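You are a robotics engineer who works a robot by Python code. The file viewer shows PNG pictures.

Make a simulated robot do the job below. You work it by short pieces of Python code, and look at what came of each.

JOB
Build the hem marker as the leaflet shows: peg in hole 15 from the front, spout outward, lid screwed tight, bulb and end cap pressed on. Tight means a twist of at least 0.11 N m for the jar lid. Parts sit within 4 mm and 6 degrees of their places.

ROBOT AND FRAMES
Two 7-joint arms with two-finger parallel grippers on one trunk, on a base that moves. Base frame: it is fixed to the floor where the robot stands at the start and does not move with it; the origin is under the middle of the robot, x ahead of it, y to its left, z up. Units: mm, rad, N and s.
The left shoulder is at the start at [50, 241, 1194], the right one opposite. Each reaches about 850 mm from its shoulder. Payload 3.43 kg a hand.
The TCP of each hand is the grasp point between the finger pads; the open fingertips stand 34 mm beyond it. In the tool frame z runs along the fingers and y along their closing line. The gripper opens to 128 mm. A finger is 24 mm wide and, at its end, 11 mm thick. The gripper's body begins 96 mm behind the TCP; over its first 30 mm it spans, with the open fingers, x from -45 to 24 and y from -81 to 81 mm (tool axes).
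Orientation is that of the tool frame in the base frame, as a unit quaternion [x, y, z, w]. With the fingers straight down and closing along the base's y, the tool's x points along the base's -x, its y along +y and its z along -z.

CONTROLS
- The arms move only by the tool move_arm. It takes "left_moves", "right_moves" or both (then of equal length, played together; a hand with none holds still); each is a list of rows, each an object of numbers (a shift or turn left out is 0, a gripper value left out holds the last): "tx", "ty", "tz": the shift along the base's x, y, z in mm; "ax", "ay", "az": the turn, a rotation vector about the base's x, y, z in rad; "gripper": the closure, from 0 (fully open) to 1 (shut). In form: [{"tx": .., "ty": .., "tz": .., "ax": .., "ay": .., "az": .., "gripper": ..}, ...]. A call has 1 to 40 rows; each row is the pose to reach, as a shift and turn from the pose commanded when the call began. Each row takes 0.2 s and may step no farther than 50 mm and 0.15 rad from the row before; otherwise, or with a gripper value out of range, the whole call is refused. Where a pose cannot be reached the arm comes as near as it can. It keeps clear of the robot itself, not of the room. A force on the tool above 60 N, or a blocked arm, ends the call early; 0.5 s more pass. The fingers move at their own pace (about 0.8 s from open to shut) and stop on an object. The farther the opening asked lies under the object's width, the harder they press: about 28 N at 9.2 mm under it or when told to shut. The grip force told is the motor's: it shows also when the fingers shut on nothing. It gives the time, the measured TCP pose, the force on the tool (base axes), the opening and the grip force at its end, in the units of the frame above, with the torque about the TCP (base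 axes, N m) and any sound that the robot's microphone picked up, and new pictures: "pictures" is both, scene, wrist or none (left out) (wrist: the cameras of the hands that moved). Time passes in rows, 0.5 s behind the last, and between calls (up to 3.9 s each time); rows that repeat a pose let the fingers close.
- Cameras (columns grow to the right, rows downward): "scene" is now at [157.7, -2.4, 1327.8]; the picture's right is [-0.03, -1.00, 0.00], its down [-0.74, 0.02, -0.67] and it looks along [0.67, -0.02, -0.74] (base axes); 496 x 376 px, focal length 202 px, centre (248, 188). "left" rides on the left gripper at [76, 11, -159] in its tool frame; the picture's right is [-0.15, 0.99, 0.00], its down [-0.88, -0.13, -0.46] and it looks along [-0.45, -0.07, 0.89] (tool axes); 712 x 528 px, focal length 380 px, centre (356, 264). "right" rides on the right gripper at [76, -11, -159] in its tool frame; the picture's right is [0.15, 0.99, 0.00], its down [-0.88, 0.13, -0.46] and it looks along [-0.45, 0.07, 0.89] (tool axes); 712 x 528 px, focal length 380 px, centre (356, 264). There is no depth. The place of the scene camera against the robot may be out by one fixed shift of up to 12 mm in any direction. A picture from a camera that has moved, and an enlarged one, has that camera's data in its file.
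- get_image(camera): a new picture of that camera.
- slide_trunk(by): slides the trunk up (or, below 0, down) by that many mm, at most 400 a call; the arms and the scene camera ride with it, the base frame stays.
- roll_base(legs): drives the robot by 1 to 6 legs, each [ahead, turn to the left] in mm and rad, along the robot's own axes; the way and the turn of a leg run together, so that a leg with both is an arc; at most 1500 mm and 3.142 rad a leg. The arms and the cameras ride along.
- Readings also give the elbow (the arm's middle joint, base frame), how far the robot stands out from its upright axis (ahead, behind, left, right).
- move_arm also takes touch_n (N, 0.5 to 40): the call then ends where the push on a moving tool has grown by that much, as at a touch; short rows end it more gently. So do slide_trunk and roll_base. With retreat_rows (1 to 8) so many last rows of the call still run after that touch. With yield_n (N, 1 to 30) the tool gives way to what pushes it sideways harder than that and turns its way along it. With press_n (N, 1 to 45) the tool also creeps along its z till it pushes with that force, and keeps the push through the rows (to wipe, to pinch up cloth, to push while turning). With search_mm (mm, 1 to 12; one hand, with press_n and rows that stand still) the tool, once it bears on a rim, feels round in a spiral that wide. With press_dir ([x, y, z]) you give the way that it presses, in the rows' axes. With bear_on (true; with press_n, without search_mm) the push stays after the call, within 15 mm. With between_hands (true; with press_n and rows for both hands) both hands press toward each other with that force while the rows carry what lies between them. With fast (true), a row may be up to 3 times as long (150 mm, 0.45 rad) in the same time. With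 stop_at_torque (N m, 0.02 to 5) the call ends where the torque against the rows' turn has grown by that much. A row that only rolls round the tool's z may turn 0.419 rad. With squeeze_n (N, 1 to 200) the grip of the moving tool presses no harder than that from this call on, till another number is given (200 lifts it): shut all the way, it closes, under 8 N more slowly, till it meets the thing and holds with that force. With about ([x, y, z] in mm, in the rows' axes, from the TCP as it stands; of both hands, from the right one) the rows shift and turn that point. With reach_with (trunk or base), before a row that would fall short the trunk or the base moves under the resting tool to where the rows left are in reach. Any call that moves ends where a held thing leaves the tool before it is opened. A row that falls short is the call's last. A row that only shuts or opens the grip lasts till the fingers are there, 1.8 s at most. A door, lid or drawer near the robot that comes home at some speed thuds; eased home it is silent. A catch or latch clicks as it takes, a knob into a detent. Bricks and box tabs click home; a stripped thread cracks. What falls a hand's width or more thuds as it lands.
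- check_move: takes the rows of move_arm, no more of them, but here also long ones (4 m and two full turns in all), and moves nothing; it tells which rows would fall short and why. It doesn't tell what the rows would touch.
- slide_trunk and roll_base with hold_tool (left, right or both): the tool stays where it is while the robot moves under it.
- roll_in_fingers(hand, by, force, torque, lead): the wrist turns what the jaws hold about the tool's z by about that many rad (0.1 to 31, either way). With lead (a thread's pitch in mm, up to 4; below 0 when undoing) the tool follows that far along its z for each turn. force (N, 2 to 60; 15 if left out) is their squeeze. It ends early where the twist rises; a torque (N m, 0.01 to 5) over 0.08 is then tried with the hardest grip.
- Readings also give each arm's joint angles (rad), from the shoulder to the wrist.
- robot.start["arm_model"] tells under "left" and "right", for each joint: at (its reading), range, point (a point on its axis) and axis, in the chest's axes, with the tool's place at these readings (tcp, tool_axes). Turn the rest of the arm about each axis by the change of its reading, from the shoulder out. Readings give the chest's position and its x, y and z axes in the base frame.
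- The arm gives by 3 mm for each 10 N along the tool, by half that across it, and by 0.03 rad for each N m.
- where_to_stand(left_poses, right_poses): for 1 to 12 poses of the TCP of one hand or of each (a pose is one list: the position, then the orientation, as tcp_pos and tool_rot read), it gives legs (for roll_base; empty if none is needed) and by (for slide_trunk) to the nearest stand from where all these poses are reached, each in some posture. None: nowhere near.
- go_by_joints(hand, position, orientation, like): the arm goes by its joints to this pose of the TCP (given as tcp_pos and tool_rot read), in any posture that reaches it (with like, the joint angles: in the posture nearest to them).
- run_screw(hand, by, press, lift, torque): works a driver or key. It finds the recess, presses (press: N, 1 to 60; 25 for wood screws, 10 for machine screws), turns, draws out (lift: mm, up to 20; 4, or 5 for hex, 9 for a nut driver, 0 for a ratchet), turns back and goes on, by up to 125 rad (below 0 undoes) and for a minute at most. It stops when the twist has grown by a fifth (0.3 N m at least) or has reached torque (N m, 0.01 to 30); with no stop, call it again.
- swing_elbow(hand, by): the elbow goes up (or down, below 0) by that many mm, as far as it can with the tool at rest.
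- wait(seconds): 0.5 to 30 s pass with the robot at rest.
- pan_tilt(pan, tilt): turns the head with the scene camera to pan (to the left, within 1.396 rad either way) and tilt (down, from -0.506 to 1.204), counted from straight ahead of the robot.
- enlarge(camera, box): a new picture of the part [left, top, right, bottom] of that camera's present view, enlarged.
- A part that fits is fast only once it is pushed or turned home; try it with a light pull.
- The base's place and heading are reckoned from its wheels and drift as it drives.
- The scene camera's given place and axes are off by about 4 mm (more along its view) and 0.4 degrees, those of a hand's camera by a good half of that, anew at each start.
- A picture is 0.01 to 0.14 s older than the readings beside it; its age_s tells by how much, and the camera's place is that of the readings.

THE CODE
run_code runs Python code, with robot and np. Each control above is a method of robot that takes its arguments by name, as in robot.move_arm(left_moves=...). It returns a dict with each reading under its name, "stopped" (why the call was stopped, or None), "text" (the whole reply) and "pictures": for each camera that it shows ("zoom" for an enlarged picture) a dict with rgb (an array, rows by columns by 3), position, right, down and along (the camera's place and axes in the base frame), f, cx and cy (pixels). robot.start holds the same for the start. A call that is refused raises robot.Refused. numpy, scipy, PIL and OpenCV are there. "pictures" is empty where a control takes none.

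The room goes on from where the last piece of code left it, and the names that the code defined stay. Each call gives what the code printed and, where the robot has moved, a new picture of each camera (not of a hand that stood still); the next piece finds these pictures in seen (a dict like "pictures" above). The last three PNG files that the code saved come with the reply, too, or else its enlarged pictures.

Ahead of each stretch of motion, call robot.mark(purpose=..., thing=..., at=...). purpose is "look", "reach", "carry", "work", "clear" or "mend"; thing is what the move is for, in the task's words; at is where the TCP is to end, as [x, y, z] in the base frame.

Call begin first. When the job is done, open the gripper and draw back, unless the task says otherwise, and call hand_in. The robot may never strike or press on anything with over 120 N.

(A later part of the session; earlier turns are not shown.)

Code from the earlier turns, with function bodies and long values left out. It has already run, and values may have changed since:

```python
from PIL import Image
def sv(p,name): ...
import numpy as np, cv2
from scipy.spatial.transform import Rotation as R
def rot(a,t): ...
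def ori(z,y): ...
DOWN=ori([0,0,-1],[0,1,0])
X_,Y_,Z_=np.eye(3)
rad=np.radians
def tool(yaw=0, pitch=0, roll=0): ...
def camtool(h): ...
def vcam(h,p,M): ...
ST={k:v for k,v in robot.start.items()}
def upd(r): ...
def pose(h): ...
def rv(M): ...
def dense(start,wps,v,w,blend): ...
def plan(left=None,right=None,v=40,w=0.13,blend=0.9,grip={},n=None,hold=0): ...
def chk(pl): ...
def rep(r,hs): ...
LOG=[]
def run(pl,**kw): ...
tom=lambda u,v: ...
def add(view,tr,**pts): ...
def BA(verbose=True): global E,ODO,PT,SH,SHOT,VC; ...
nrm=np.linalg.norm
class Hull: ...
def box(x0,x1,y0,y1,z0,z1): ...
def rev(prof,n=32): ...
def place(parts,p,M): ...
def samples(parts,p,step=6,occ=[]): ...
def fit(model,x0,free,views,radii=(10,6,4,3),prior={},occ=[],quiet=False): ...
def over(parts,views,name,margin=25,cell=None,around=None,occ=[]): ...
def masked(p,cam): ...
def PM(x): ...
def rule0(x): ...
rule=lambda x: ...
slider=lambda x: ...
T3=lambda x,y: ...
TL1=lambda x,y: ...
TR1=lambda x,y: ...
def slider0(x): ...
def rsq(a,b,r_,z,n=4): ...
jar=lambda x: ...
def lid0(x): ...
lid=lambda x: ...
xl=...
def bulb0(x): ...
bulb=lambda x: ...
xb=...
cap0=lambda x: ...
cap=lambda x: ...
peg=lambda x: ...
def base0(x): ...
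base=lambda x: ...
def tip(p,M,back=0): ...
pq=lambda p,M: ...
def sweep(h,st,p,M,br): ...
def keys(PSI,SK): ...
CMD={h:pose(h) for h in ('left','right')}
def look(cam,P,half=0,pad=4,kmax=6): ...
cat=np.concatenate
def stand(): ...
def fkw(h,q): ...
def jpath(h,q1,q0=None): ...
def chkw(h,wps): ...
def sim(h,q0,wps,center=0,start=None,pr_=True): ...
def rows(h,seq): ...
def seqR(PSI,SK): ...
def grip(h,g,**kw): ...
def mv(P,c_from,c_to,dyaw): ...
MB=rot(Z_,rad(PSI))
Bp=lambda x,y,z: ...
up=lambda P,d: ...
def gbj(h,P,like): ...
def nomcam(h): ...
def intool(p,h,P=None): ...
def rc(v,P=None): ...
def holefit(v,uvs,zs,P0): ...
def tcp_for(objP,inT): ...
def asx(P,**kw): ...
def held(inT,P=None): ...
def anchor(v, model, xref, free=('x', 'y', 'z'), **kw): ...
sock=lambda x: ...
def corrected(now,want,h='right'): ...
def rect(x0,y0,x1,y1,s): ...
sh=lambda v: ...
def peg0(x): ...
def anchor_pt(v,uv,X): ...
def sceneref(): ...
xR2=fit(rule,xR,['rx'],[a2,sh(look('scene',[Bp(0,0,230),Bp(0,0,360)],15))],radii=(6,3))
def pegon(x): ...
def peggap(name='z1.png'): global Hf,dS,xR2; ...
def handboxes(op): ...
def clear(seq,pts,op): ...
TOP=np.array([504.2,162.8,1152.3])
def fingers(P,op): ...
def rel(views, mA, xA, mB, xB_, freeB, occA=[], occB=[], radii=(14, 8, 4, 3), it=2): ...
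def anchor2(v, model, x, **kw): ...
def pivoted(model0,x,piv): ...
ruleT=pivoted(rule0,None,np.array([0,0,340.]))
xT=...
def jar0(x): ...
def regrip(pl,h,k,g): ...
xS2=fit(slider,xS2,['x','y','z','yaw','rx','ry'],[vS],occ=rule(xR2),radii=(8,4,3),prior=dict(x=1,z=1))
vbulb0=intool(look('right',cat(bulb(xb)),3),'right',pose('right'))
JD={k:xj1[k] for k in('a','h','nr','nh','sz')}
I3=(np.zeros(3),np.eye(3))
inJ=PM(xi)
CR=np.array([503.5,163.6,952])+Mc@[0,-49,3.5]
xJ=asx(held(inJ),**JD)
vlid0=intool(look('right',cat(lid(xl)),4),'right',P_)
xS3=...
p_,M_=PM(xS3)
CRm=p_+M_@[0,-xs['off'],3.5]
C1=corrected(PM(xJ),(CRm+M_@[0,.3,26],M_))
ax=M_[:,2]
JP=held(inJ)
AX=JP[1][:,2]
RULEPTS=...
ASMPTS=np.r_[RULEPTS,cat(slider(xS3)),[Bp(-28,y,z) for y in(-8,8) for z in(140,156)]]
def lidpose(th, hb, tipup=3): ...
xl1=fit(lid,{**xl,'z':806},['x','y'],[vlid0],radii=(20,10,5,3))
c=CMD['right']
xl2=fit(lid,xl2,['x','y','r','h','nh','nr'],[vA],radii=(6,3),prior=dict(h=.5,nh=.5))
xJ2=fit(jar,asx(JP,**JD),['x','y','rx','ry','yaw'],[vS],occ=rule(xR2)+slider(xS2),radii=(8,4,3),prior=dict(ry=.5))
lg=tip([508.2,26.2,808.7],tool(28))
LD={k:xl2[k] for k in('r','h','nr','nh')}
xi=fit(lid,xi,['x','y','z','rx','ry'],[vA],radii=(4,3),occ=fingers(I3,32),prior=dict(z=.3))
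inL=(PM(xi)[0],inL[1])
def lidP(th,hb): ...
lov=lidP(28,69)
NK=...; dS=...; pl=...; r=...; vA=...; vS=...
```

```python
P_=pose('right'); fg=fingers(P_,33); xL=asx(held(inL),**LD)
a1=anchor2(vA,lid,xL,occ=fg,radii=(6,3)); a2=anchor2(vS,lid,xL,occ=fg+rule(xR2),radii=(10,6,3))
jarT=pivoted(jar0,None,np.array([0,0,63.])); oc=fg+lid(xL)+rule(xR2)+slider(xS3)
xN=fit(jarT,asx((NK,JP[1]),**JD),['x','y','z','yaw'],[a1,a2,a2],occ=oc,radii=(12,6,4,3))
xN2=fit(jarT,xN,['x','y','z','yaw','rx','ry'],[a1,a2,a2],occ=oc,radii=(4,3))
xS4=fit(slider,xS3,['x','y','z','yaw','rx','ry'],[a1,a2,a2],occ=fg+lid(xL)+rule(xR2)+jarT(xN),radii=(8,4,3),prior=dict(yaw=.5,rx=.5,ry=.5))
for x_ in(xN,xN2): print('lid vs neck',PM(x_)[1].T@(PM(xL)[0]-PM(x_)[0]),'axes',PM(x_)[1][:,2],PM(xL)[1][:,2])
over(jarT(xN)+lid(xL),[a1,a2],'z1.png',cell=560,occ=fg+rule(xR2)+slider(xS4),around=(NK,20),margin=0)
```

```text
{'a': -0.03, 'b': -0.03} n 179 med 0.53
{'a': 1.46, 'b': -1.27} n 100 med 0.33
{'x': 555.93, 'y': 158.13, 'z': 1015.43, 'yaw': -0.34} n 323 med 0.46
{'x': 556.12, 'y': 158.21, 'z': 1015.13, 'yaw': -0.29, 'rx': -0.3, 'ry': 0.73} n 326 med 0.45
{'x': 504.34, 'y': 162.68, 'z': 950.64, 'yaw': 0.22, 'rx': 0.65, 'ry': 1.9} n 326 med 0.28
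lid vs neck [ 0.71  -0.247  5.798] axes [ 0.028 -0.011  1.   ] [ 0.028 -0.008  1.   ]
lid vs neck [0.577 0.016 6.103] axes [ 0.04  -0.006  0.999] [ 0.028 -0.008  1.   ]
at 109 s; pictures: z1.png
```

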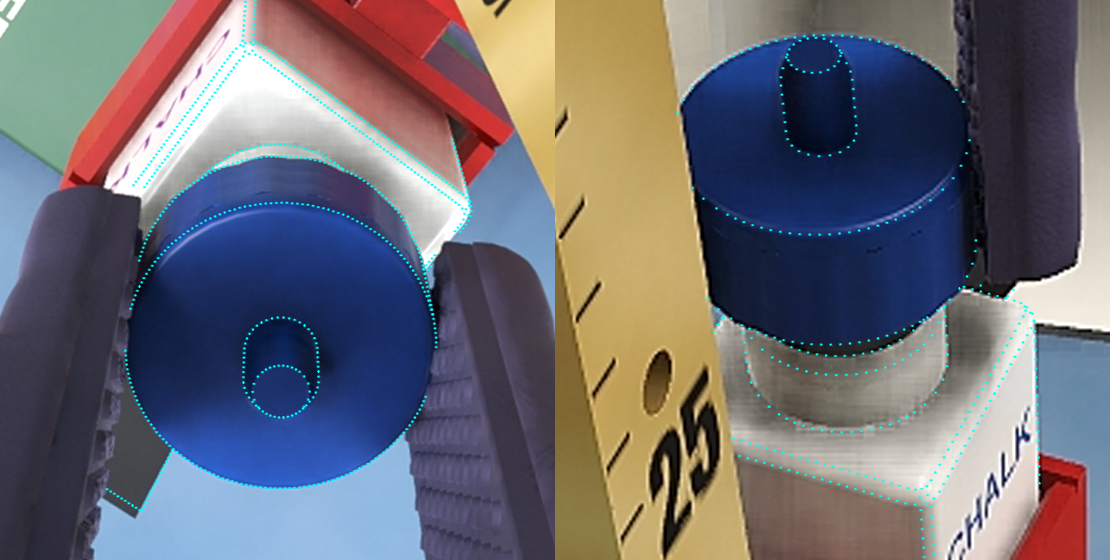

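```python
AX=np.array([.034,-.008,1]); AX/=nrm(AX); NK=np.array([556.0,158.2,1015.3])
MJ=R.from_rotvec(np.cross(JP[1][:,2],AX)).as_matrix()@JP[1]
OFF=np.array([0,-.8,0])
def lidP(th,h): return tcp_for((NK+OFF+AX*h,MJ@rot(Z_,rad(-90+th))),inL)
def lidh(): return round(float((held(inL)[0]-NK)@AX),1)
r=run(plan(right=[lidP(28,3),lidP(28,-12)],v=3,blend=.3),touch_n=5); print('rim vs neck top',lidh())
vS=sh(look('scene',[NK-[0,0,20],NK+[0,0,20]],22)); sv(vS,'z1.png')
```

```text
t 110.9 stopped: stopped in row 7 (right hand): the force on the tool changed by as much as was asked; the commanded pose now lies on the row's line, as far along as the tool got chest [137.3, -0.0, 1192.9]
  right [ 559.3  159.9 1047.3] err [1.  2.  8.4] [ 0.1 -0.1 -0.1] F [-0.4, 0.5, 1.8] M [0.02, 0.12, -0.02] open 32.9 grip 27.8 q [1.691, 0.084, -1.44, 1.368, 1.695, -1.723, 1.161]
  > right joints allow a turn about the tool's z of: [1.92, -4.014]
  > stopped in row 7 (right hand): the force on the tool changed by as much as was asked; the commanded pose now lies on the row's line, as far along as the tool got
rim vs neck top -3.5
at 111 s; pictures: scene, right, z1.png
```

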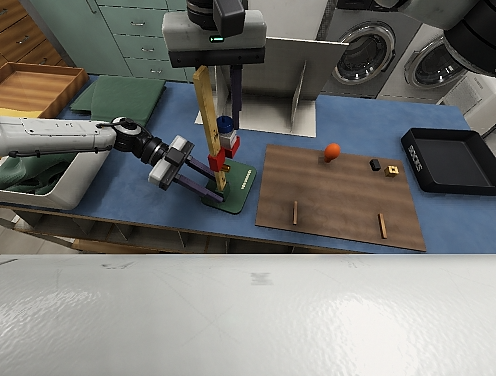

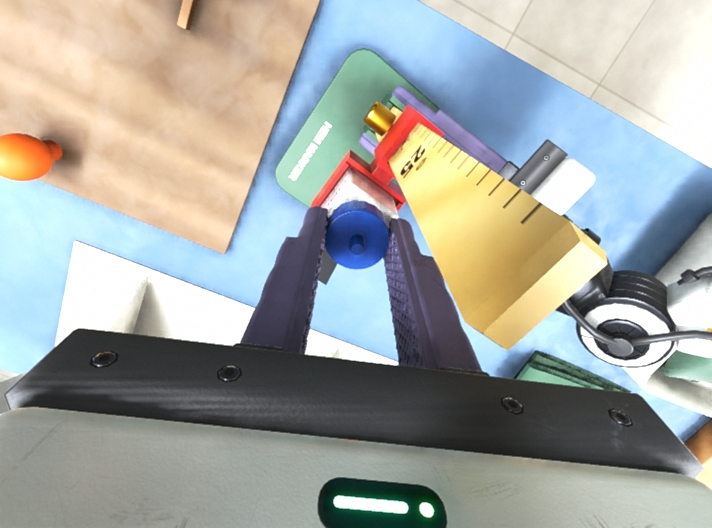

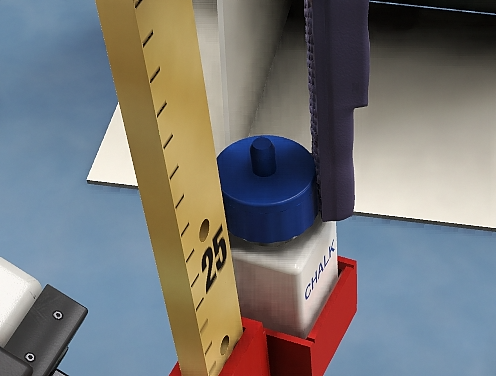

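```python
CMD['right']=lidP(28,-3.6); OFF=np.array([-.4,-1.5,0])
print(clear([lidP(32,-8)],RULEPTS,42)['bar'],clear([lidP(-38,-8)],RULEPTS,42)['bar'])
def arc(t0,t1,h0,h1,n,g=None):
    wt=np.minimum(1,np.minimum(np.arange(1,n+1),np.arange(n,0,-1))/1.6); s=np.cumsum(wt)/wt.sum(); return [lidP(t0+(t1-t0)*a,h0+(h1-h0)*a)+(g,) for a in s]
robot.mark(purpose='work',thing='jar lid, screwed on',at=lidP(-38,-8)[0].round().tolist())
r=run({'right':arc(28,-38,-5,-6.2,9)},stop_at_torque=0.15); print('rim',lidh())
vA=look('right',[NK-[0,0,25],NK+[0,0,25]],20); sv(vA,'z1.png')
```

```text
9.7 9.8
t 113.1 stopped: None chest [137.2, -0.0, 1192.6]
  right [ 558.4  155.7 1044.6] err [ 0.6  0.3 -0.1] [ 0.2  0.2 -0.1] F [0.3, 0.0, 5.3] M [-0.02, 0.14, 0.02] open 32.9 grip 28.0 q [1.714, 0.099, -1.473, 1.379, 1.73, -1.695, 2.304]
  > right joints allow a turn about the tool's z of: [0.698, -5.236]
rim -6.2
at 113 s; pictures: scene, right, z1.png
```

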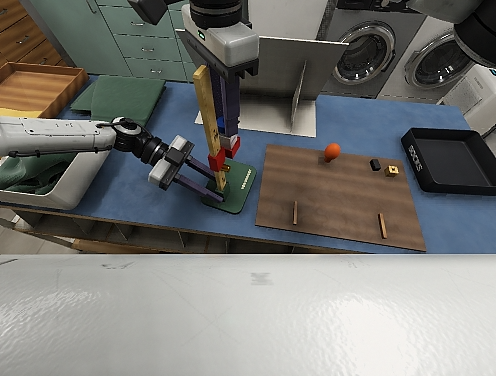

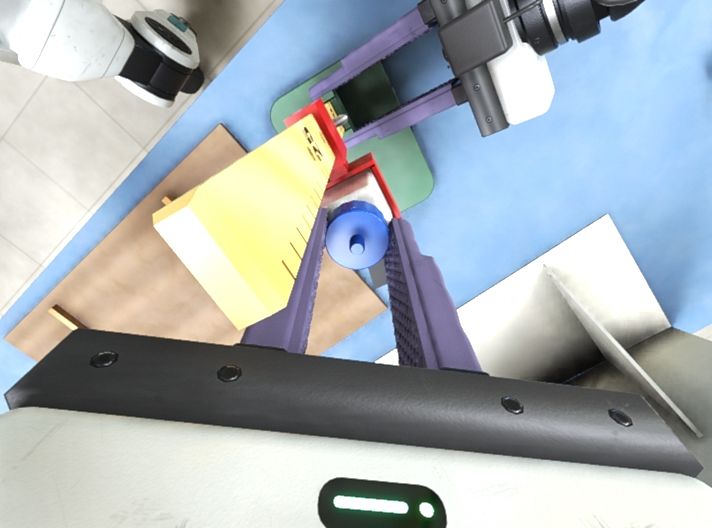

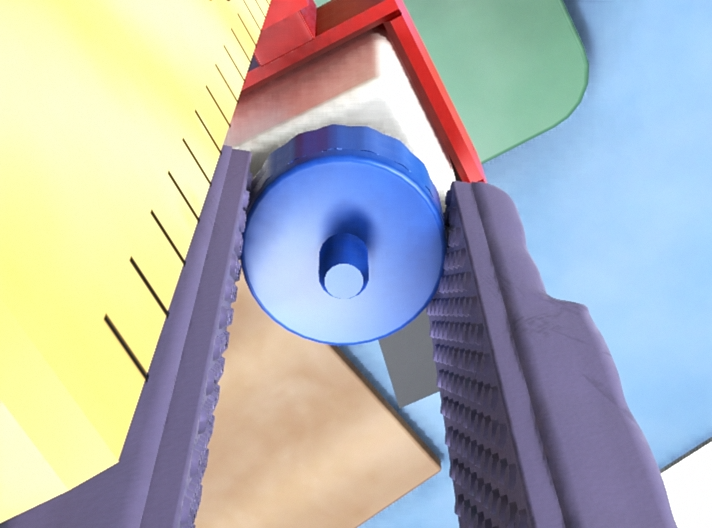

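```python
inL=(np.array([0,0,35.6]),inL[1]); AX=np.array([.040,-.008,1]); AX/=nrm(AX); MJ=R.from_rotvec(np.cross(JP[1][:,2],AX)).as_matrix()@JP[1]; OFF=np.array([0,-1.3,0])
c=CMD['right']; r=run({'right':[(c[0]+AX*1,c[1],42)]+arc(-38,32,-5.2,-5.2,6)})
def lidstate(name='z1.png',h=-5):
    global dS
    P_=pose('right'); fg=fingers(P_,ST['right_opening']); dS=sceneref()
    vA=intool(look('right',[NK-[0,0,25],NK+[0,0,25]],20),'right',P_); vS=sh(look('scene',[NK-[0,0,20],NK+[0,0,20]],22))
    xL=fit(lid,asx((NK+AX*h,MJ),**LD),['x','y'],[vA],occ=fg,radii=(15,8,4),quiet=True); a2=anchor2(vS,lid,xL,occ=fg+rule(xR2),radii=(10,6,3),quiet=True)
    xL=fit(lid,xL,['x','y','rx','ry'],[vA,a2,a2],occ=fg+rule(xR2),radii=(4,3))
    xN_=fit(jarT,xN2,['x','y','z','yaw'],[vA,a2,a2],occ=fg+lid(xL)+rule(xR2)+slider(xS4),radii=(12,6,4),quiet=True)
    xN_=fit(jarT,xN_,['x','y','z','yaw','rx','ry'],[vA,a2,a2],occ=fg+lid(xL)+rule(xR2)+slider(xS4),radii=(4,3))
    print('lid vs neck',PM(xN_)[1].T@(PM(xL)[0]-PM(xN_)[0]),'jar axis',PM(xN_)[1][:,2],'lid axis',PM(xL)[1][:,2],'lid in tool',P_[1].T@(PM(xL)[0]-P_[0]))
    over(jarT(xN_)+lid(xL),[vA,a2],name,cell=560,occ=fg+rule(xR2)+slider(xS4),around=(NK,20),margin=0); return xL,xN_
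xL,xN_=lidstate()
```

```text
t 116.0 stopped: None chest [137.5, 0.1, 1193.1]
  right [ 557.5  156.8 1046.6] err [0.3 0.1 0.9] [-0.2  0.3  0. ] F [-0.8, 0.6, -0.6] M [-0.05, -0.04, 0.02] open 42.1 grip 0.0 q [1.672, 0.084, -1.417, 1.367, 1.681, -1.744, 1.089]
  > right joints allow a turn about the tool's z of: [1.92, -4.014]
{'x': 555.86, 'y': 158.25, 'rx': -0.49, 'ry': -0.07} n 403 med 0.46
{'x': 556.02, 'y': 158.73, 'z': 1016.49, 'yaw': -2.86, 'rx': -0.14, 'ry': -0.46} n 305 med 0.58
lid vs neck [-0.543 -0.019 -6.181] jar axis [ 0.019 -0.01   1.   ] lid axis [0.039 0.001 0.999] lid in tool [-0.577  1.116 36.34 ]
at 116 s; pictures: scene, right, z1.png
```

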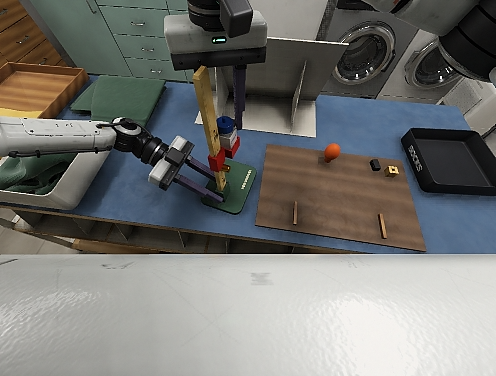

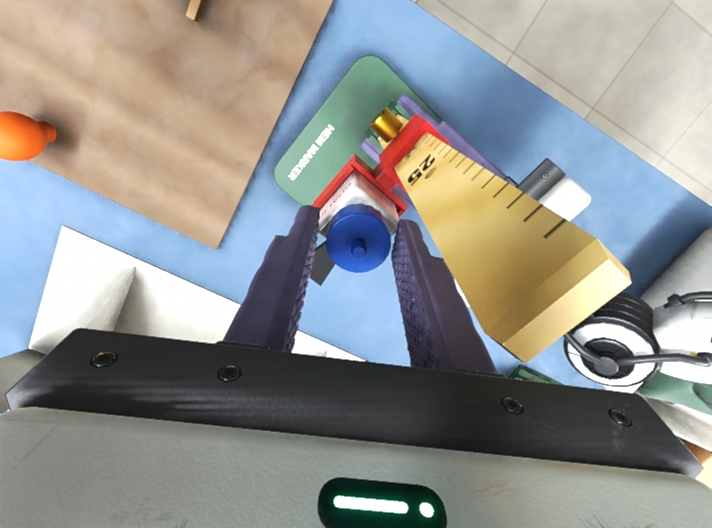

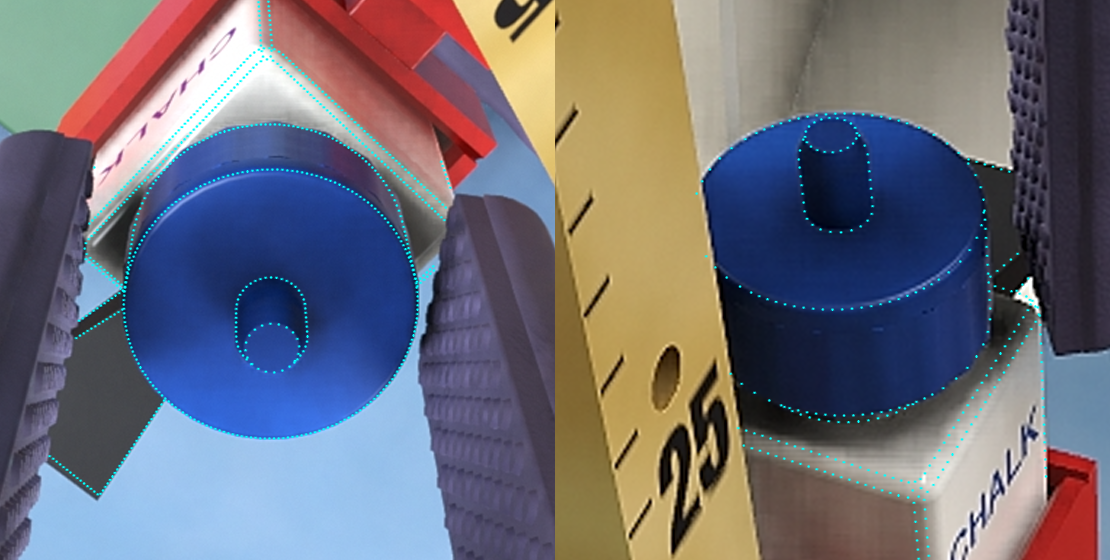

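```python
OFF=np.array([0,-.6,0]); hcur=-5.4; nst=1
def stroke(h):
    r=run({'right':[lidP(32,h)+(0,)]+arc(32,-38,h-.3,h-1.3,9)},stop_at_torque=0.15,squeeze_n=16); print('rim',lidh()); return r
def windback(h,t0=-38):
    c=CMD['right']; return run({'right':[(c[0]+AX*.6,c[1],42)]+arc(t0,32,h,h,6)})
for k in range(2):
    r=stroke(hcur); nst+=1
    if r['stopped'] or abs(r['right_moment'][2])>0.09 or abs(r['right_ft_force'][2])>10: break
    hcur=lidh()+.3
    if k<1: windback(hcur)
```

```text
t 119.4 stopped: None chest [137.5, -0.0, 1192.9]
  right [ 555.9  157.5 1044.9] err [-1.3  0.1  0.7] [-0.  -0.1 -0.1] F [1.2, -0.4, 1.5] M [-0.01, 0.01, 0.01] open 32.9 grip 16.8 q [1.709, 0.091, -1.468, 1.379, 1.721, -1.702, 2.316]
  > right joints allow a turn about the tool's z of: [0.698, -5.236]
rim -6.0
t 121.7 stopped: None chest [137.5, 0.1, 1193.1]
  right [ 556.7  156.  1045.4] err [-0.5 -1.4  0.2] [-0.3 -0.1  0.4] F [-0.3, 0.1, -0.5] M [0.0, 0.01, 0.0] open 41.5 grip 0.1 q [1.686, 0.086, -1.438, 1.37, 1.696, -1.728, 1.086]
  > right joints allow a turn about the tool's z of: [1.92, -4.014]
t 124.9 stopped: None chest [137.4, -0.0, 1192.3]
  right [ 557.7  156.  1044.7] err [ 0.6 -1.4  0.8] [0.2 0.1 0.1] F [-0.5, -0.4, 1.3] M [0.02, 0.04, 0.04] open 33.4 grip 14.1 q [1.709, 0.094, -1.468, 1.377, 1.724, -1.7, 2.307]
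  > right joints allow a turn about the tool's z of: [0.698, -5.236]
rim -6.1
at 125 s; pictures: scene, right
```

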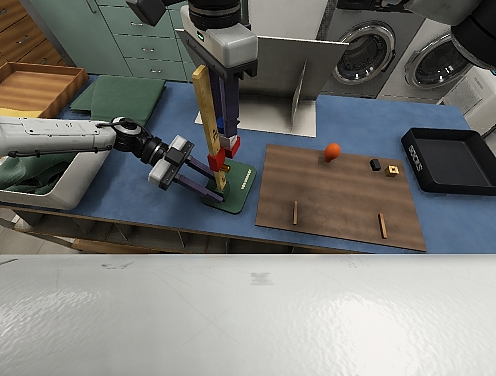

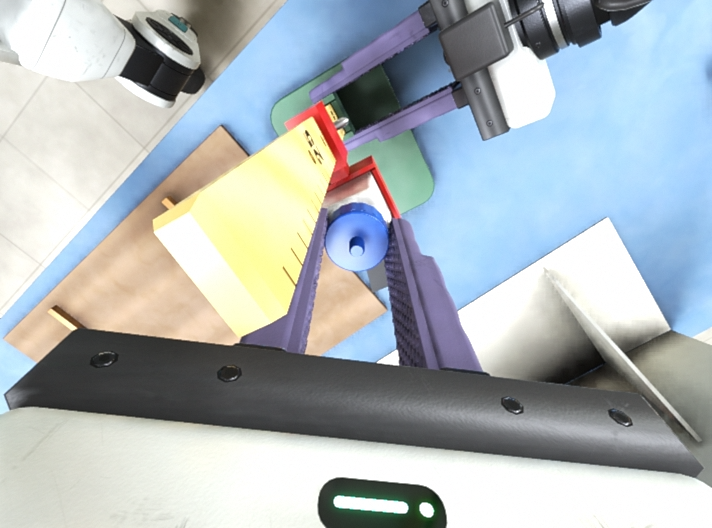

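```python
hcur=-6.8; windback(hcur); xL,xN_=lidstate(h=-6.2)
```

```text
t 127.2 stopped: None chest [136.3, -0.2, 1192.3]
  right [ 555.9  157.3 1043.5] err [-1.3 -0.1 -0.6] [ 0.  -0.   0.4] F [-0.2, 0.3, -0.5] M [-0.01, -0.03, 0.0] open 42.4 grip 0.0 q [1.681, 0.087, -1.438, 1.375, 1.693, -1.723, 1.084]
  > right joints allow a turn about the tool's z of: [1.92, -4.014]
{'x': 554.4, 'y': 158.92, 'rx': -0.4, 'ry': -0.11} n 386 med 0.41
{'x': 555.44, 'y': 159.32, 'z': 1015.08, 'yaw': -2.27, 'rx': -0.65, 'ry': 0.34} n 282 med 0.54
lid vs neck [-0.491  0.802 -6.004] jar axis [ 0.033 -0.001  0.999] lid axis [ 0.038 -0.001  0.999] lid in tool [-0.505  1.232 34.44 ]
at 127 s; pictures: scene, right, z1.png
```

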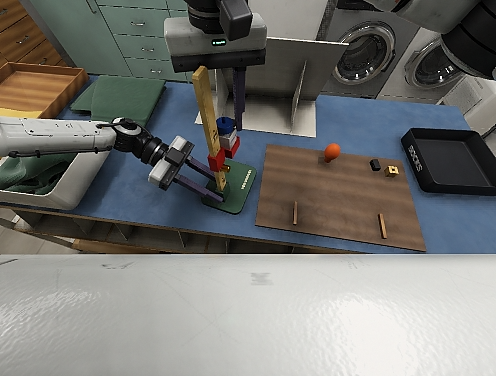

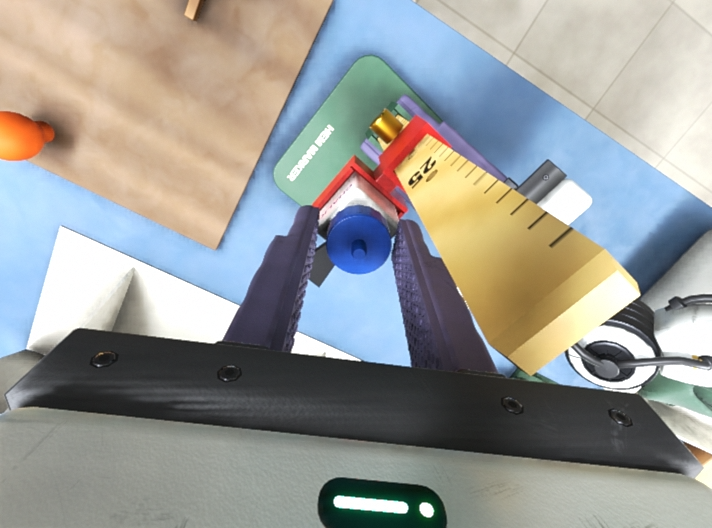

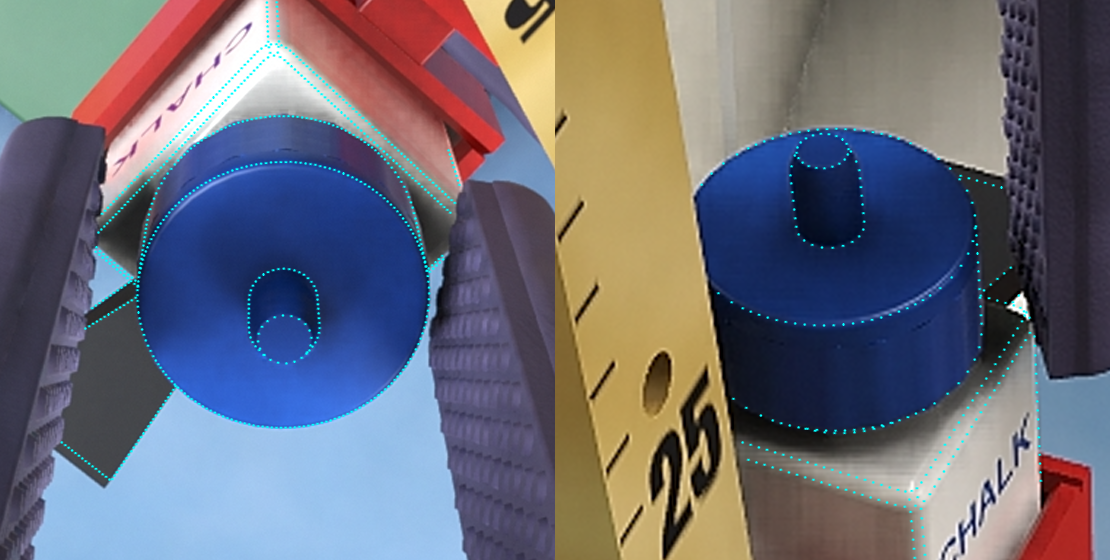

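```python
def stroke(h,push=2.2):
    r=run({'right':[lidP(32,h)+(0,)]+arc(32,-38,h-push,h-push-.9,9)},stop_at_torque=0.15,squeeze_n=16); print('rim',lidh()); return r
vprev=look('scene',[NK-[0,0,20],NK+[0,0,20]],22)
hcur=-6.6
for k in range(2):
    r=stroke(hcur); nst+=1
    if r['stopped'] or abs(r['right_moment'][2])>0.09 or abs(r['right_ft_force'][2])>14: break
    hcur-=.4; windback(hcur)
else:
    xL,xN_=lidstate(h=-7); vnow=look('scene',[NK-[0,0,20],NK+[0,0,20]],22)
    Image.fromarray(np.hstack([cv2.resize(v['rgb'][110:360,180:400],None,fx=2.5,fy=2.5,interpolation=cv2.INTER_CUBIC) for v in(vprev,vnow)])).save('z2.png')
```

```text
t 130.9 stopped: None chest [135.6, 0.9, 1192.0]
  right [ 556.8  156.2 1041.6] err [-0.2 -1.2  0.4] [0.1 0.1 0. ] F [0.5, 0.3, 2.2] M [0.03, 0.02, 0.02] open 32.7 grip 15.0 q [1.702, 0.094, -1.464, 1.381, 1.717, -1.7, 2.311]
  > right joints allow a turn about the tool's z of: [0.698, -5.236]
rim -9.3
t 133.2 stopped: None chest [137.0, -1.3, 1193.2]
  right [ 556.3  156.7 1042.1] err [-0.8 -0.7 -1.8] [0.1 0.1 0.5] F [0.3, -0.6, -0.7] M [0.02, -0.03, 0.01] open 41.9 grip 0.0 q [1.67, 0.089, -1.424, 1.379, 1.682, -1.731, 1.087]
  > right joints allow a turn about the tool's z of: [1.92, -4.014]
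t 136.4 stopped: None chest [136.8, 0.1, 1193.7]
  right [ 555.9  159.2 1042.1] err [-1.1  1.8  1.3] [-0.   0.1 -0.1] F [0.4, 0.0, 4.3] M [-0.07, 0.01, 0.05] open 33.2 grip 16.4 q [1.703, 0.087, -1.471, 1.372, 1.721, -1.696, 2.311]
  > right joints allow a turn about the tool's z of: [0.698, -5.236]
rim -8.8
t 138.9 stopped: None chest [136.9, 0.4, 1193.8]
  right [ 556.1  157.3 1043.8] err [-1.  -0.1  0.3] [-0.1  0.   0.2] F [0.2, -0.1, -0.4] M [-0.01, -0.05, -0.02] open 42.2 grip 0.0 q [1.665, 0.084, -1.417, 1.374, 1.674, -1.74, 1.091]
  > right joints allow a turn about the tool's z of: [1.92, -4.014]
{'x': 554.99, 'y': 158.08, 'rx': -0.33, 'ry': -0.23} n 391 med 0.43
{'x': 555.67, 'y': 158.68, 'z': 1016.21, 'yaw': -3.4, 'rx': 0.1, 'ry': 0.32} n 260 med 0.48
lid vs neck [-0.753  0.325 -7.909] jar axis [ 0.032 -0.014  0.999] lid axis [ 0.036 -0.002  0.999] lid in tool [-0.568  0.333 35.514]
at 139 s; pictures: scene, z1.png, z2.png
```

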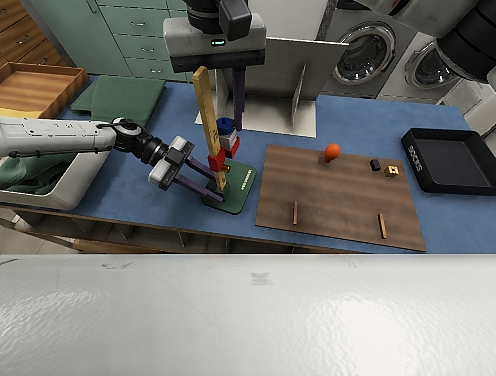

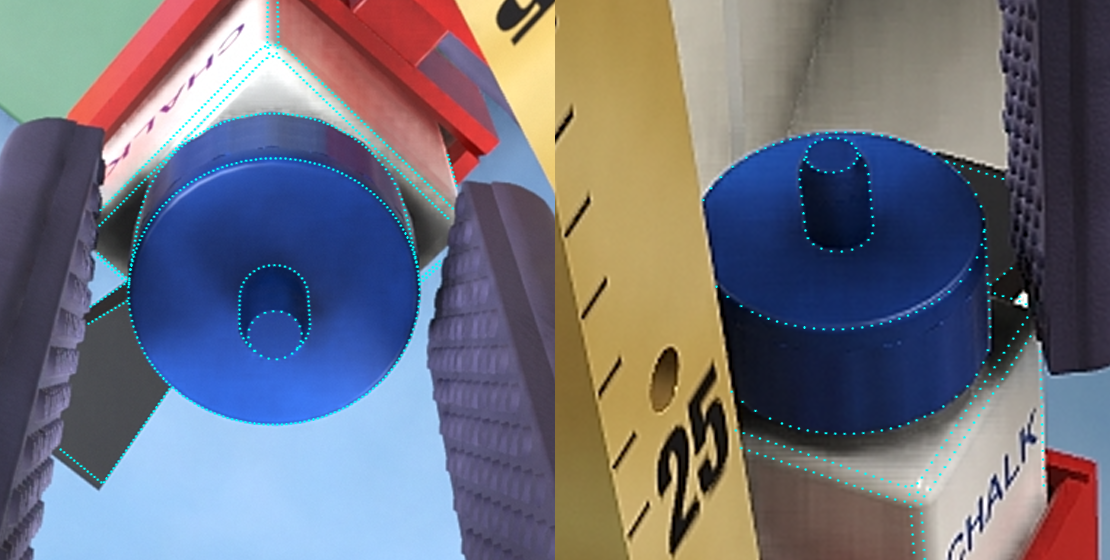

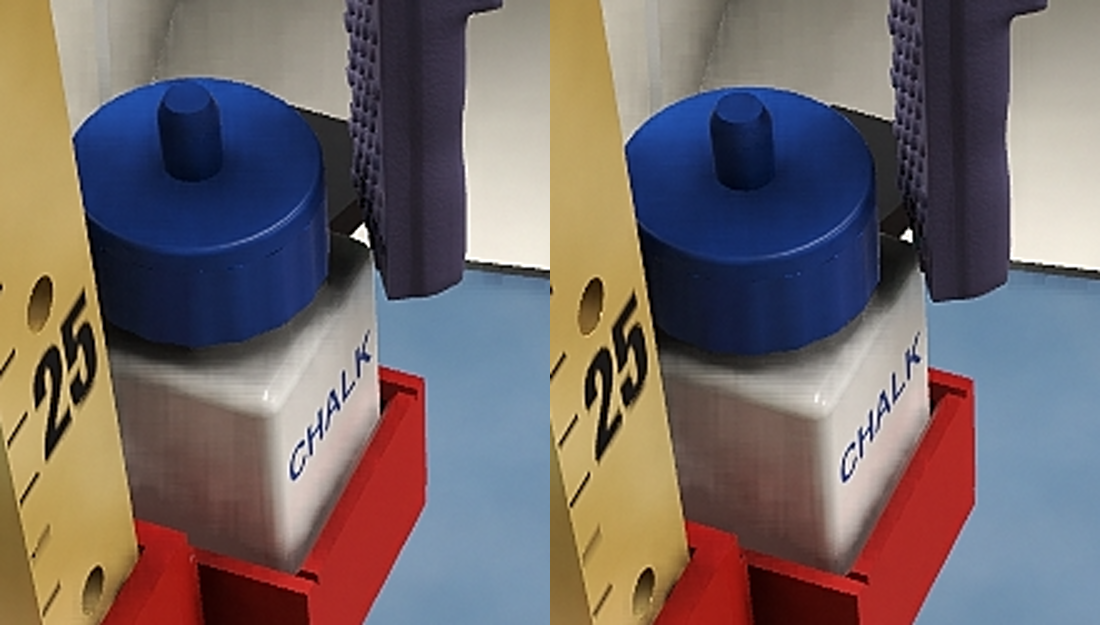

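```python
for k in range(4):
    r=stroke(hcur,1.4); nst+=1
    if r['stopped'] or abs(r['right_moment'][2])>0.09 or abs(r['right_ft_force'][2])>14: break
    hcur=max(hcur-.3,-7.8); windback(hcur)
def theta(): M=MJ.T@pose('right')[1]@inL[1]; return np.degrees(np.arctan2(M[1,0],M[0,0]))+90
print(nst,theta())
```

```text
t 142.3 stopped: None chest [135.7, -0.6, 1191.2]
  right [ 557.4  157.3 1041.6] err [ 0.4 -0.1  0.4] [ 0.   0.2 -0.1] F [-1.6, 0.2, 2.7] M [-0.01, 0.12, 0.06] open 32.6 grip 15.8 q [1.696, 0.091, -1.461, 1.375, 1.716, -1.703, 2.307]
  > right joints allow a turn about the tool's z of: [0.698, -5.236]
rim -9.3
t 144.5 stopped: None chest [135.9, 0.3, 1195.3]
  right [ 556.1  157.7 1042.4] err [-1.   0.3 -0.8] [-0.1 -0.1  0.4] F [0.3, 0.4, 0.0] M [0.0, 0.0, 0.02] open 41.7 grip 0.2 q [1.662, 0.082, -1.419, 1.375, 1.67, -1.738, 1.089]
  > right joints allow a turn about the tool's z of: [1.92, -4.014]
t 147.5 stopped: None chest [136.0, 0.0, 1192.7]
  right [ 556.8  157.3 1042.7] err [-0.2 -0.1  1.8] [ 0.   0.2 -0.1] F [0.7, 0.6, 0.7] M [0.05, 0.03, 0.03] open 33.2 grip 16.4 q [1.703, 0.093, -1.471, 1.375, 1.723, -1.695, 2.311]
  > right joints allow a turn about the tool's z of: [0.698, -5.236]
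rim -8.2
t 149.6 stopped: None chest [135.8, 0.3, 1193.5]
  right [ 556.4  157.7 1042.6] err [-0.7  0.3 -0.5] [-0.1  0.2  0.4] F [0.0, 0.8, 0.4] M [-0.02, 0.03, 0.03] open 42.0 grip 0.1 q [1.663, 0.082, -1.417, 1.368, 1.674, -1.74, 1.082]
  > right joints allow a turn about the tool's z of: [1.92, -4.014]
t 153.2 stopped: None chest [135.7, 0.2, 1193.0]
  right [ 556.7  155.5 1042. ] err [-0.3 -1.9  1.2] [0.3 0.3 0.1] F [-0.2, 0.5, 3.1] M [-0.01, 0.01, -0.02] open 33.1 grip 16.0 q [1.693, 0.096, -1.459, 1.379, 1.712, -1.702, 2.307]
  > right joints allow a turn about the tool's z of: [0.698, -5.236]
rim -8.9
t 155.5 stopped: None chest [135.8, 0.2, 1193.1]
  right [ 557.5  157.6 1043.5] err [0.4 0.2 0.4] [-0.1  0.2 -0.1] F [0.4, 0.8, 0.5] M [0.03, 0.03, -0.02] open 41.9 grip 0.1 q [1.679, 0.086, -1.436, 1.374, 1.689, -1.726, 1.093]
  > right joints allow a turn about the tool's z of: [1.92, -4.014]
t 159.3 stopped: None chest [136.7, 0.3, 1192.7]
  right [ 556.5  157.4 1041.6] err [-0.5  0.   0.8] [-0.1  0.  -0.2] F [-1.7, 0.8, 3.8] M [0.04, 0.12, 0.05] open 33.0 grip 16.3 q [1.7, 0.091, -1.466, 1.375, 1.716, -1.702, 2.314]
  > right joints allow a turn about the tool's z of: [0.698, -5.236]
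rim -9.3
t 161.6 stopped: None chest [136.9, 0.6, 1192.7]
  right [ 557.1  157.5 1043.1] err [-0.   0.1  0. ] [-0.1  0.   0. ] F [0.1, -0.2, 1.4] M [-0.05, 0.01, 0.03] open 41.9 grip 0.0 q [1.677, 0.086, -1.433, 1.374, 1.688, -1.73, 1.091]
  > right joints allow a turn about the tool's z of: [1.92, -4.014]
9 32.03927400288569
at 162 s; pictures: scene
```

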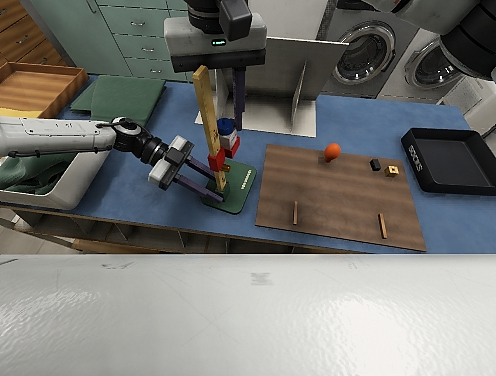

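```python
xL,xN_=lidstate(h=-9); vnow2=look('scene',[NK-[0,0,20],NK+[0,0,20]],22)
Image.fromarray(np.hstack([cv2.resize(v['rgb'][110:360,180:400],None,fx=2.5,fy=2.5,interpolation=cv2.INTER_CUBIC) for v in(vnow,vnow2)])).save('z2.png')
for r_ in LOG[-14:]: print(r_['t'],r_['right_moment'],r_['left_moment'],r_['left_ft_force'],[k for k in r_ if 'sound' in k or 'heard' in k])
```

```text
{'x': 554.97, 'y': 158.46, 'rx': -0.38, 'ry': -0.19} n 391 med 0.29
{'x': 555.87, 'y': 159.01, 'z': 1015.65, 'yaw': -2.17, 'rx': -1.08, 'ry': 0.88} n 305 med 0.58
lid vs neck [-0.537  0.451 -9.375] jar axis [0.043 0.007 0.999] lid axis [ 0.037 -0.001  0.999] lid in tool [ 0.208  0.944 36.854]
124.9 [0.02, 0.04, 0.04] [0.47, 0.38, -0.04] [2.1, -2.7, -11.8] []
127.2 [-0.01, -0.03, 0.0] [0.49, 0.5, -0.18] [2.8, -2.7, -11.4] []
130.9 [0.03, 0.02, 0.02] [0.41, 0.39, 0.03] [2.7, -2.5, -12.7] []
133.2 [0.02, -0.03, 0.01] [0.42, 0.42, -0.1] [1.7, -1.9, -13.3] []
136.4 [-0.07, 0.01, 0.05] [0.35, 0.47, -0.18] [2.4, -1.7, -13.5] []
138.9 [-0.01, -0.05, -0.02] [0.36, 0.4, -0.05] [1.4, -1.4, -14.1] []
142.3 [-0.01, 0.12, 0.06] [0.4, 0.38, -0.03] [1.6, -2.1, -15.1] []
144.5 [0.0, 0.0, 0.02] [0.4, 0.4, -0.02] [0.9, -2.3, -14.3] []
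147.5 [0.05, 0.03, 0.03] [0.45, 0.35, 0.01] [0.4, -1.6, -15.0] []
149.6 [-0.02, 0.03, 0.03] [0.42, 0.39, -0.03] [0.9, -2.0, -13.7] []
153.2 [-0.01, 0.01, -0.02] [0.34, 0.4, -0.01] [0.6, -0.6, -15.5] []
155.5 [0.03, 0.03, -0.02] [0.36, 0.31, 0.03] [0.5, -1.6, -14.7] []
159.3 [0.04, 0.12, 0.05] [0.41, 0.38, -0.01] [1.3, -0.8, -15.7] []
161.6 [-0.05, 0.01, 0.03] [0.4, 0.39, 0.01] [0.4, -1.1, -15.3] []
at 162 s; pictures: z1.png, z2.png
```

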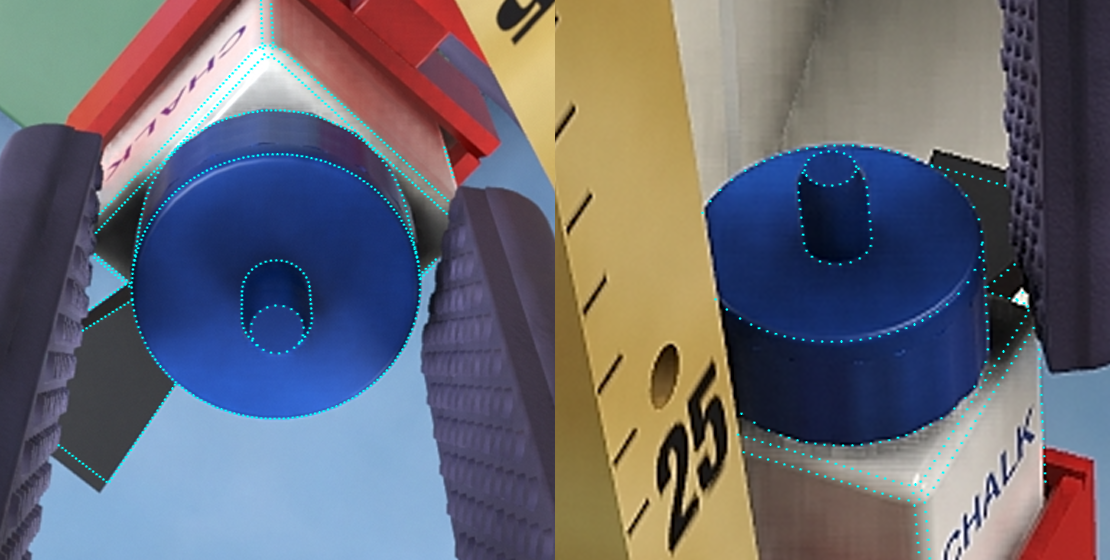

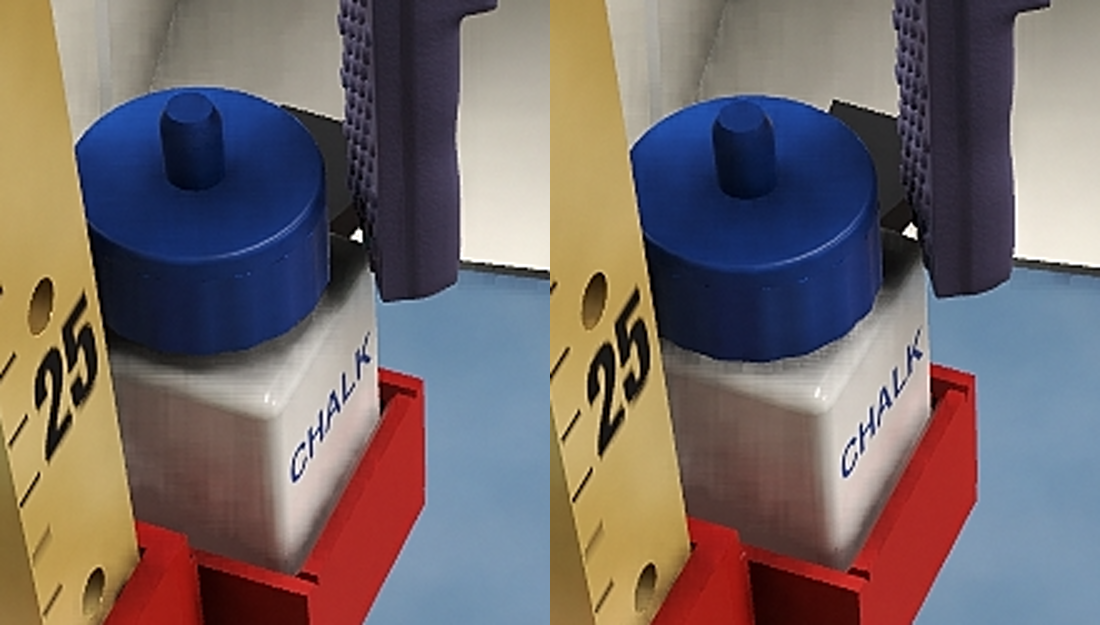

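```python
for k in range(3):
    r=stroke(hcur,1.0); nst+=1
    if r['stopped'] or abs(r['right_moment'][2])>0.085 or abs(r['right_ft_force'][2])>14: break
    windback(hcur)
print(nst,theta())
```

```text
t 165.0 stopped: None chest [137.2, -0.5, 1192.8]
  right [ 556.1  156.7 1041.5] err [-0.9 -0.7  0.3] [ 0.2  0.1 -0.1] F [-0.7, -0.7, 2.9] M [-0.01, 0.02, -0.01] open 33.2 grip 13.9 q [1.702, 0.094, -1.471, 1.382, 1.719, -1.693, 2.311]
  > right joints allow a turn about the tool's z of: [0.698, -5.236]
rim -9.4
t 167.1 stopped: None chest [135.2, 0.3, 1194.3]
  right [ 557.4  157.2 1042.5] err [ 0.3 -0.2 -0.6] [-0.3  0.3  0.3] F [0.3, 0.5, -0.3] M [-0.01, -0.03, 0.06] open 42.3 grip 0.0 q [1.66, 0.082, -1.415, 1.367, 1.67, -1.744, 1.084]
  > right joints allow a turn about the tool's z of: [1.92, -4.014]
t 169.7 stopped: stopped in row 6 (right hand): the torque grew by the amount asked; the commanded pose is now the measured one chest [136.6, 0.7, 1191.9]
  right [ 556.7  157.  1042.7] err [-0.3 -0.4  1.5] [ 1.  -0.3 39.6] F [0.0, 0.7, 2.3] M [0.0, -0.05, 0.03] open 32.9 grip 16.4 q [1.682, 0.082, -1.44, 1.374, 1.689, -1.728, 1.627]
  > right joints allow a turn about the tool's z of: [1.396, -4.538]
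  > stopped in row 6 (right hand): the torque grew by the amount asked; the commanded pose is now the measured one
rim -8.2
11 1.5921152393215579
at 170 s; pictures: scene, right
```

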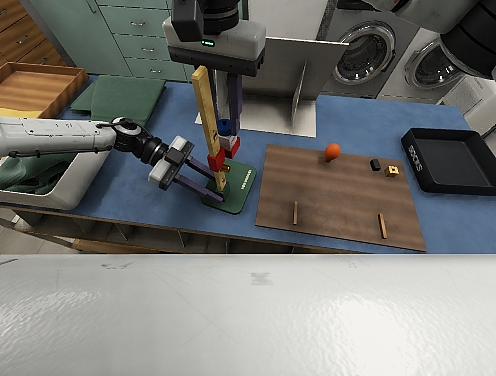

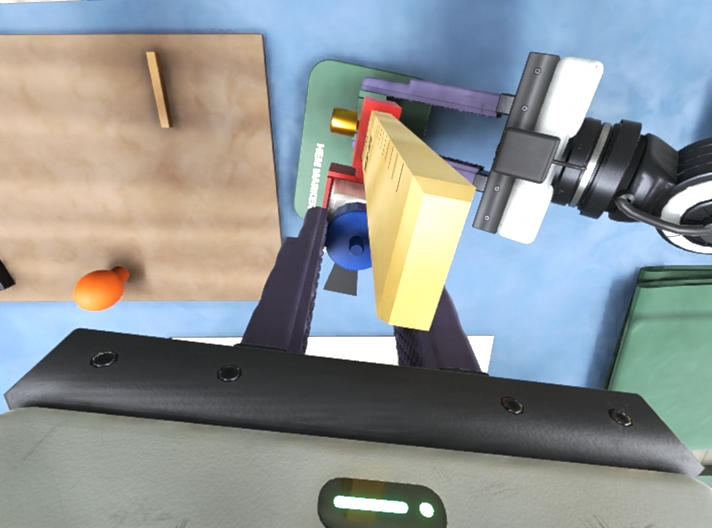

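```python
def twist(deg,n=2,hold=2,**kw):
    c=CMD['right']; seq=[(c[0],c[1]@rot(Z_,rad(deg*(k+1)/n)),None) for k in range(n)]; return run({'right':seq+[seq[-1]]*hold},**kw)
r=twist(4,stop_at_torque=0.22); print(theta(),r['left_moment']); print([l for l in r['text'].split('\n') if 'mean' in l])
```

```text
t 170.9 stopped: None chest [136.5, 0.6, 1191.9]
  right [ 557.2  156.9 1042.9] err [ 0.5 -0.1  0.2] [-0.1  0.2  0.4] F [0.1, -0.6, 2.3] M [-0.14, 0.04, 0.2] open 32.9 grip 16.7 q [1.682, 0.079, -1.44, 1.365, 1.693, -1.731, 1.682]
  > right joints allow a turn about the tool's z of: [1.222, -4.712]
-1.966412556923899 [0.58, 0.4, -0.14]
['left_mean force: [1.35, -1.07, -15.39]', 'right_mean force: [-0.66, -1.19, 1.22]']
at 171 s; pictures: scene, right
```

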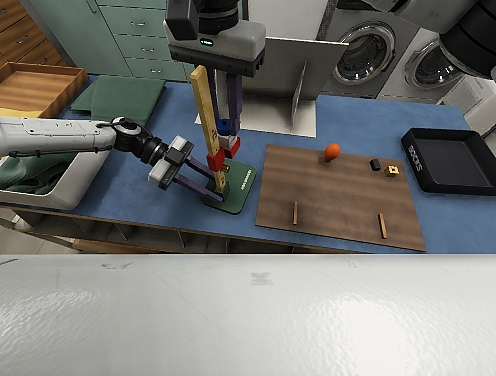

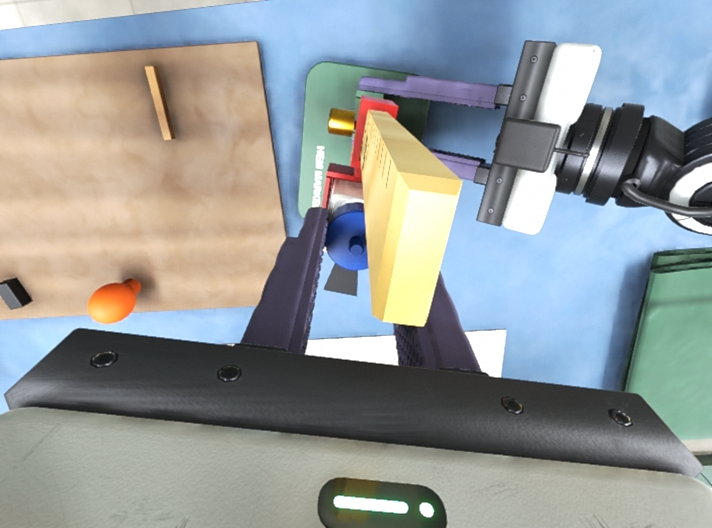

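```python
def jar0(x):
    a=x['a']/2;h=x['h']
    return [np.r_[rsq(a-1,a-1,1.5,0),rsq(a,a,2.5,1.5),rsq(a,a,2.5,h-1.5),rsq(a-1,a-1,1.5,h)],rev([(x['nr'],h),(x['nr'],h+x['nh']-2),(x['nr']-1,h+x['nh'])]),np.array([[s*w_,y,z] for s in(1,-1) for w_,y,z in[(5,-a,x['sz']),(5,-a,x['sz']-8),(11,-48,x['sz']-2.5),(11,-48,x['sz']-5.5)]])]
def jaryaw():
    P_=pose('right'); fg=fingers(P_,ST['right_opening'])
    vA=intool(look('right',[NK-[0,0,25],NK+[50,0,-20]],18),'right',P_); vT=intool(look('right',TOP,15),'right',P_)
    xT2=fit(ruleT,xT,['x','y','z'],[vT],radii=(60,30,12,4),quiet=True); oc=fg+lid(asx((NK-AX*10,MJ),**LD))+ruleT(xT2)+slider(xS4)
    x_=fit(jarT,{**xN2,'yaw':-3},['x','y','yaw'],[vA],occ=oc,radii=(16,8,4)); over(jarT(x_),[vA],'z1.png',occ=oc,cell=500); M=MB.T@PM(x_)[1]; return np.degrees(np.arctan2(M[1,0],M[0,0]))
print(jaryaw())
```

```text
{'x': 556.67, 'y': 156.32, 'yaw': -5.62} n 117 med 0.82
-5.305132159648392
at 171 s; pictures: z1.png
```

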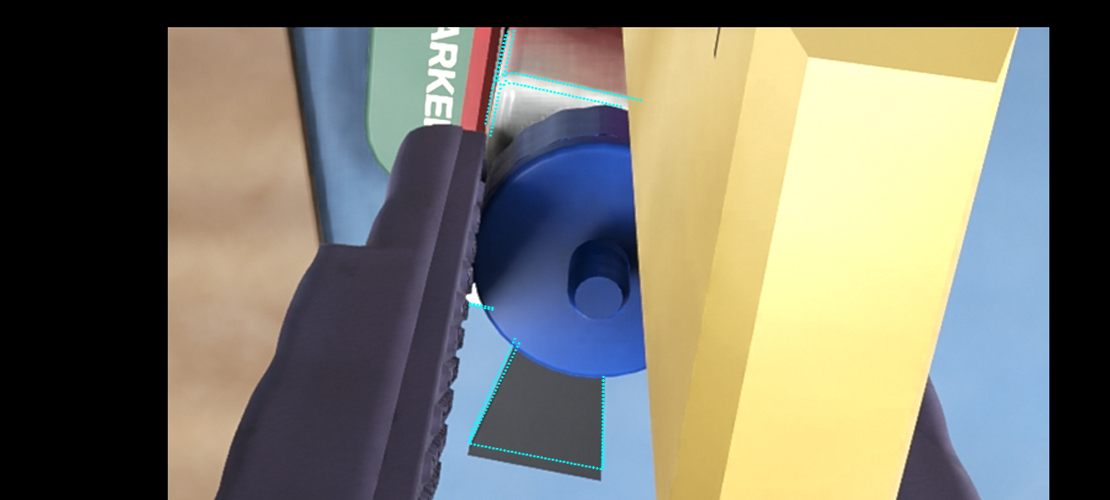

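```python
r=twist(-5.5,n=2,hold=0); print(jaryaw())
xb1=fit(bulb,{**xb,'z':806},['x','y'],[vbulb0],radii=(25,12,6,3),occ=fingers(vbulb0['tcp'],52)); vb1=intool(look('right',cat(bulb(xb)),3),'right',pose('right'))
xb2=fit(bulb,xb1,['x','y','r','c','cz','nr'],[vbulb0,vb1],radii=(25,12,6,3),occ=fingers(vbulb0['tcp'],52)); over(bulb(xb2),[vbulb0,vb1],'z2.png',cell=400)
```

```text
t 171.6 stopped: None chest [136.7, 0.7, 1191.9]
  right [ 557.2  156.4 1042.8] err [ 0.5 -0.6  0.1] [ 0.3  0.1 -0.2] F [0.2, 0.0, 0.7] M [-0.02, 0.0, -0.02] open 32.9 grip 16.5 q [1.677, 0.084, -1.435, 1.374, 1.686, -1.728, 1.604]
  > right joints allow a turn about the tool's z of: [1.396, -4.538]
{'x': 556.77, 'y': 156.54, 'yaw': -1.19} n 107 med 0.71
-0.8687364464456759
{'x': 710.24, 'y': -103.72} n 53 med 0.44
{'x': 710.42, 'y': -103.66, 'r': 20.91, 'c': 23.5, 'cz': 41.24, 'nr': 8.55} n 71 med 0.34
at 172 s; pictures: scene, right, z1.png, z2.png
```

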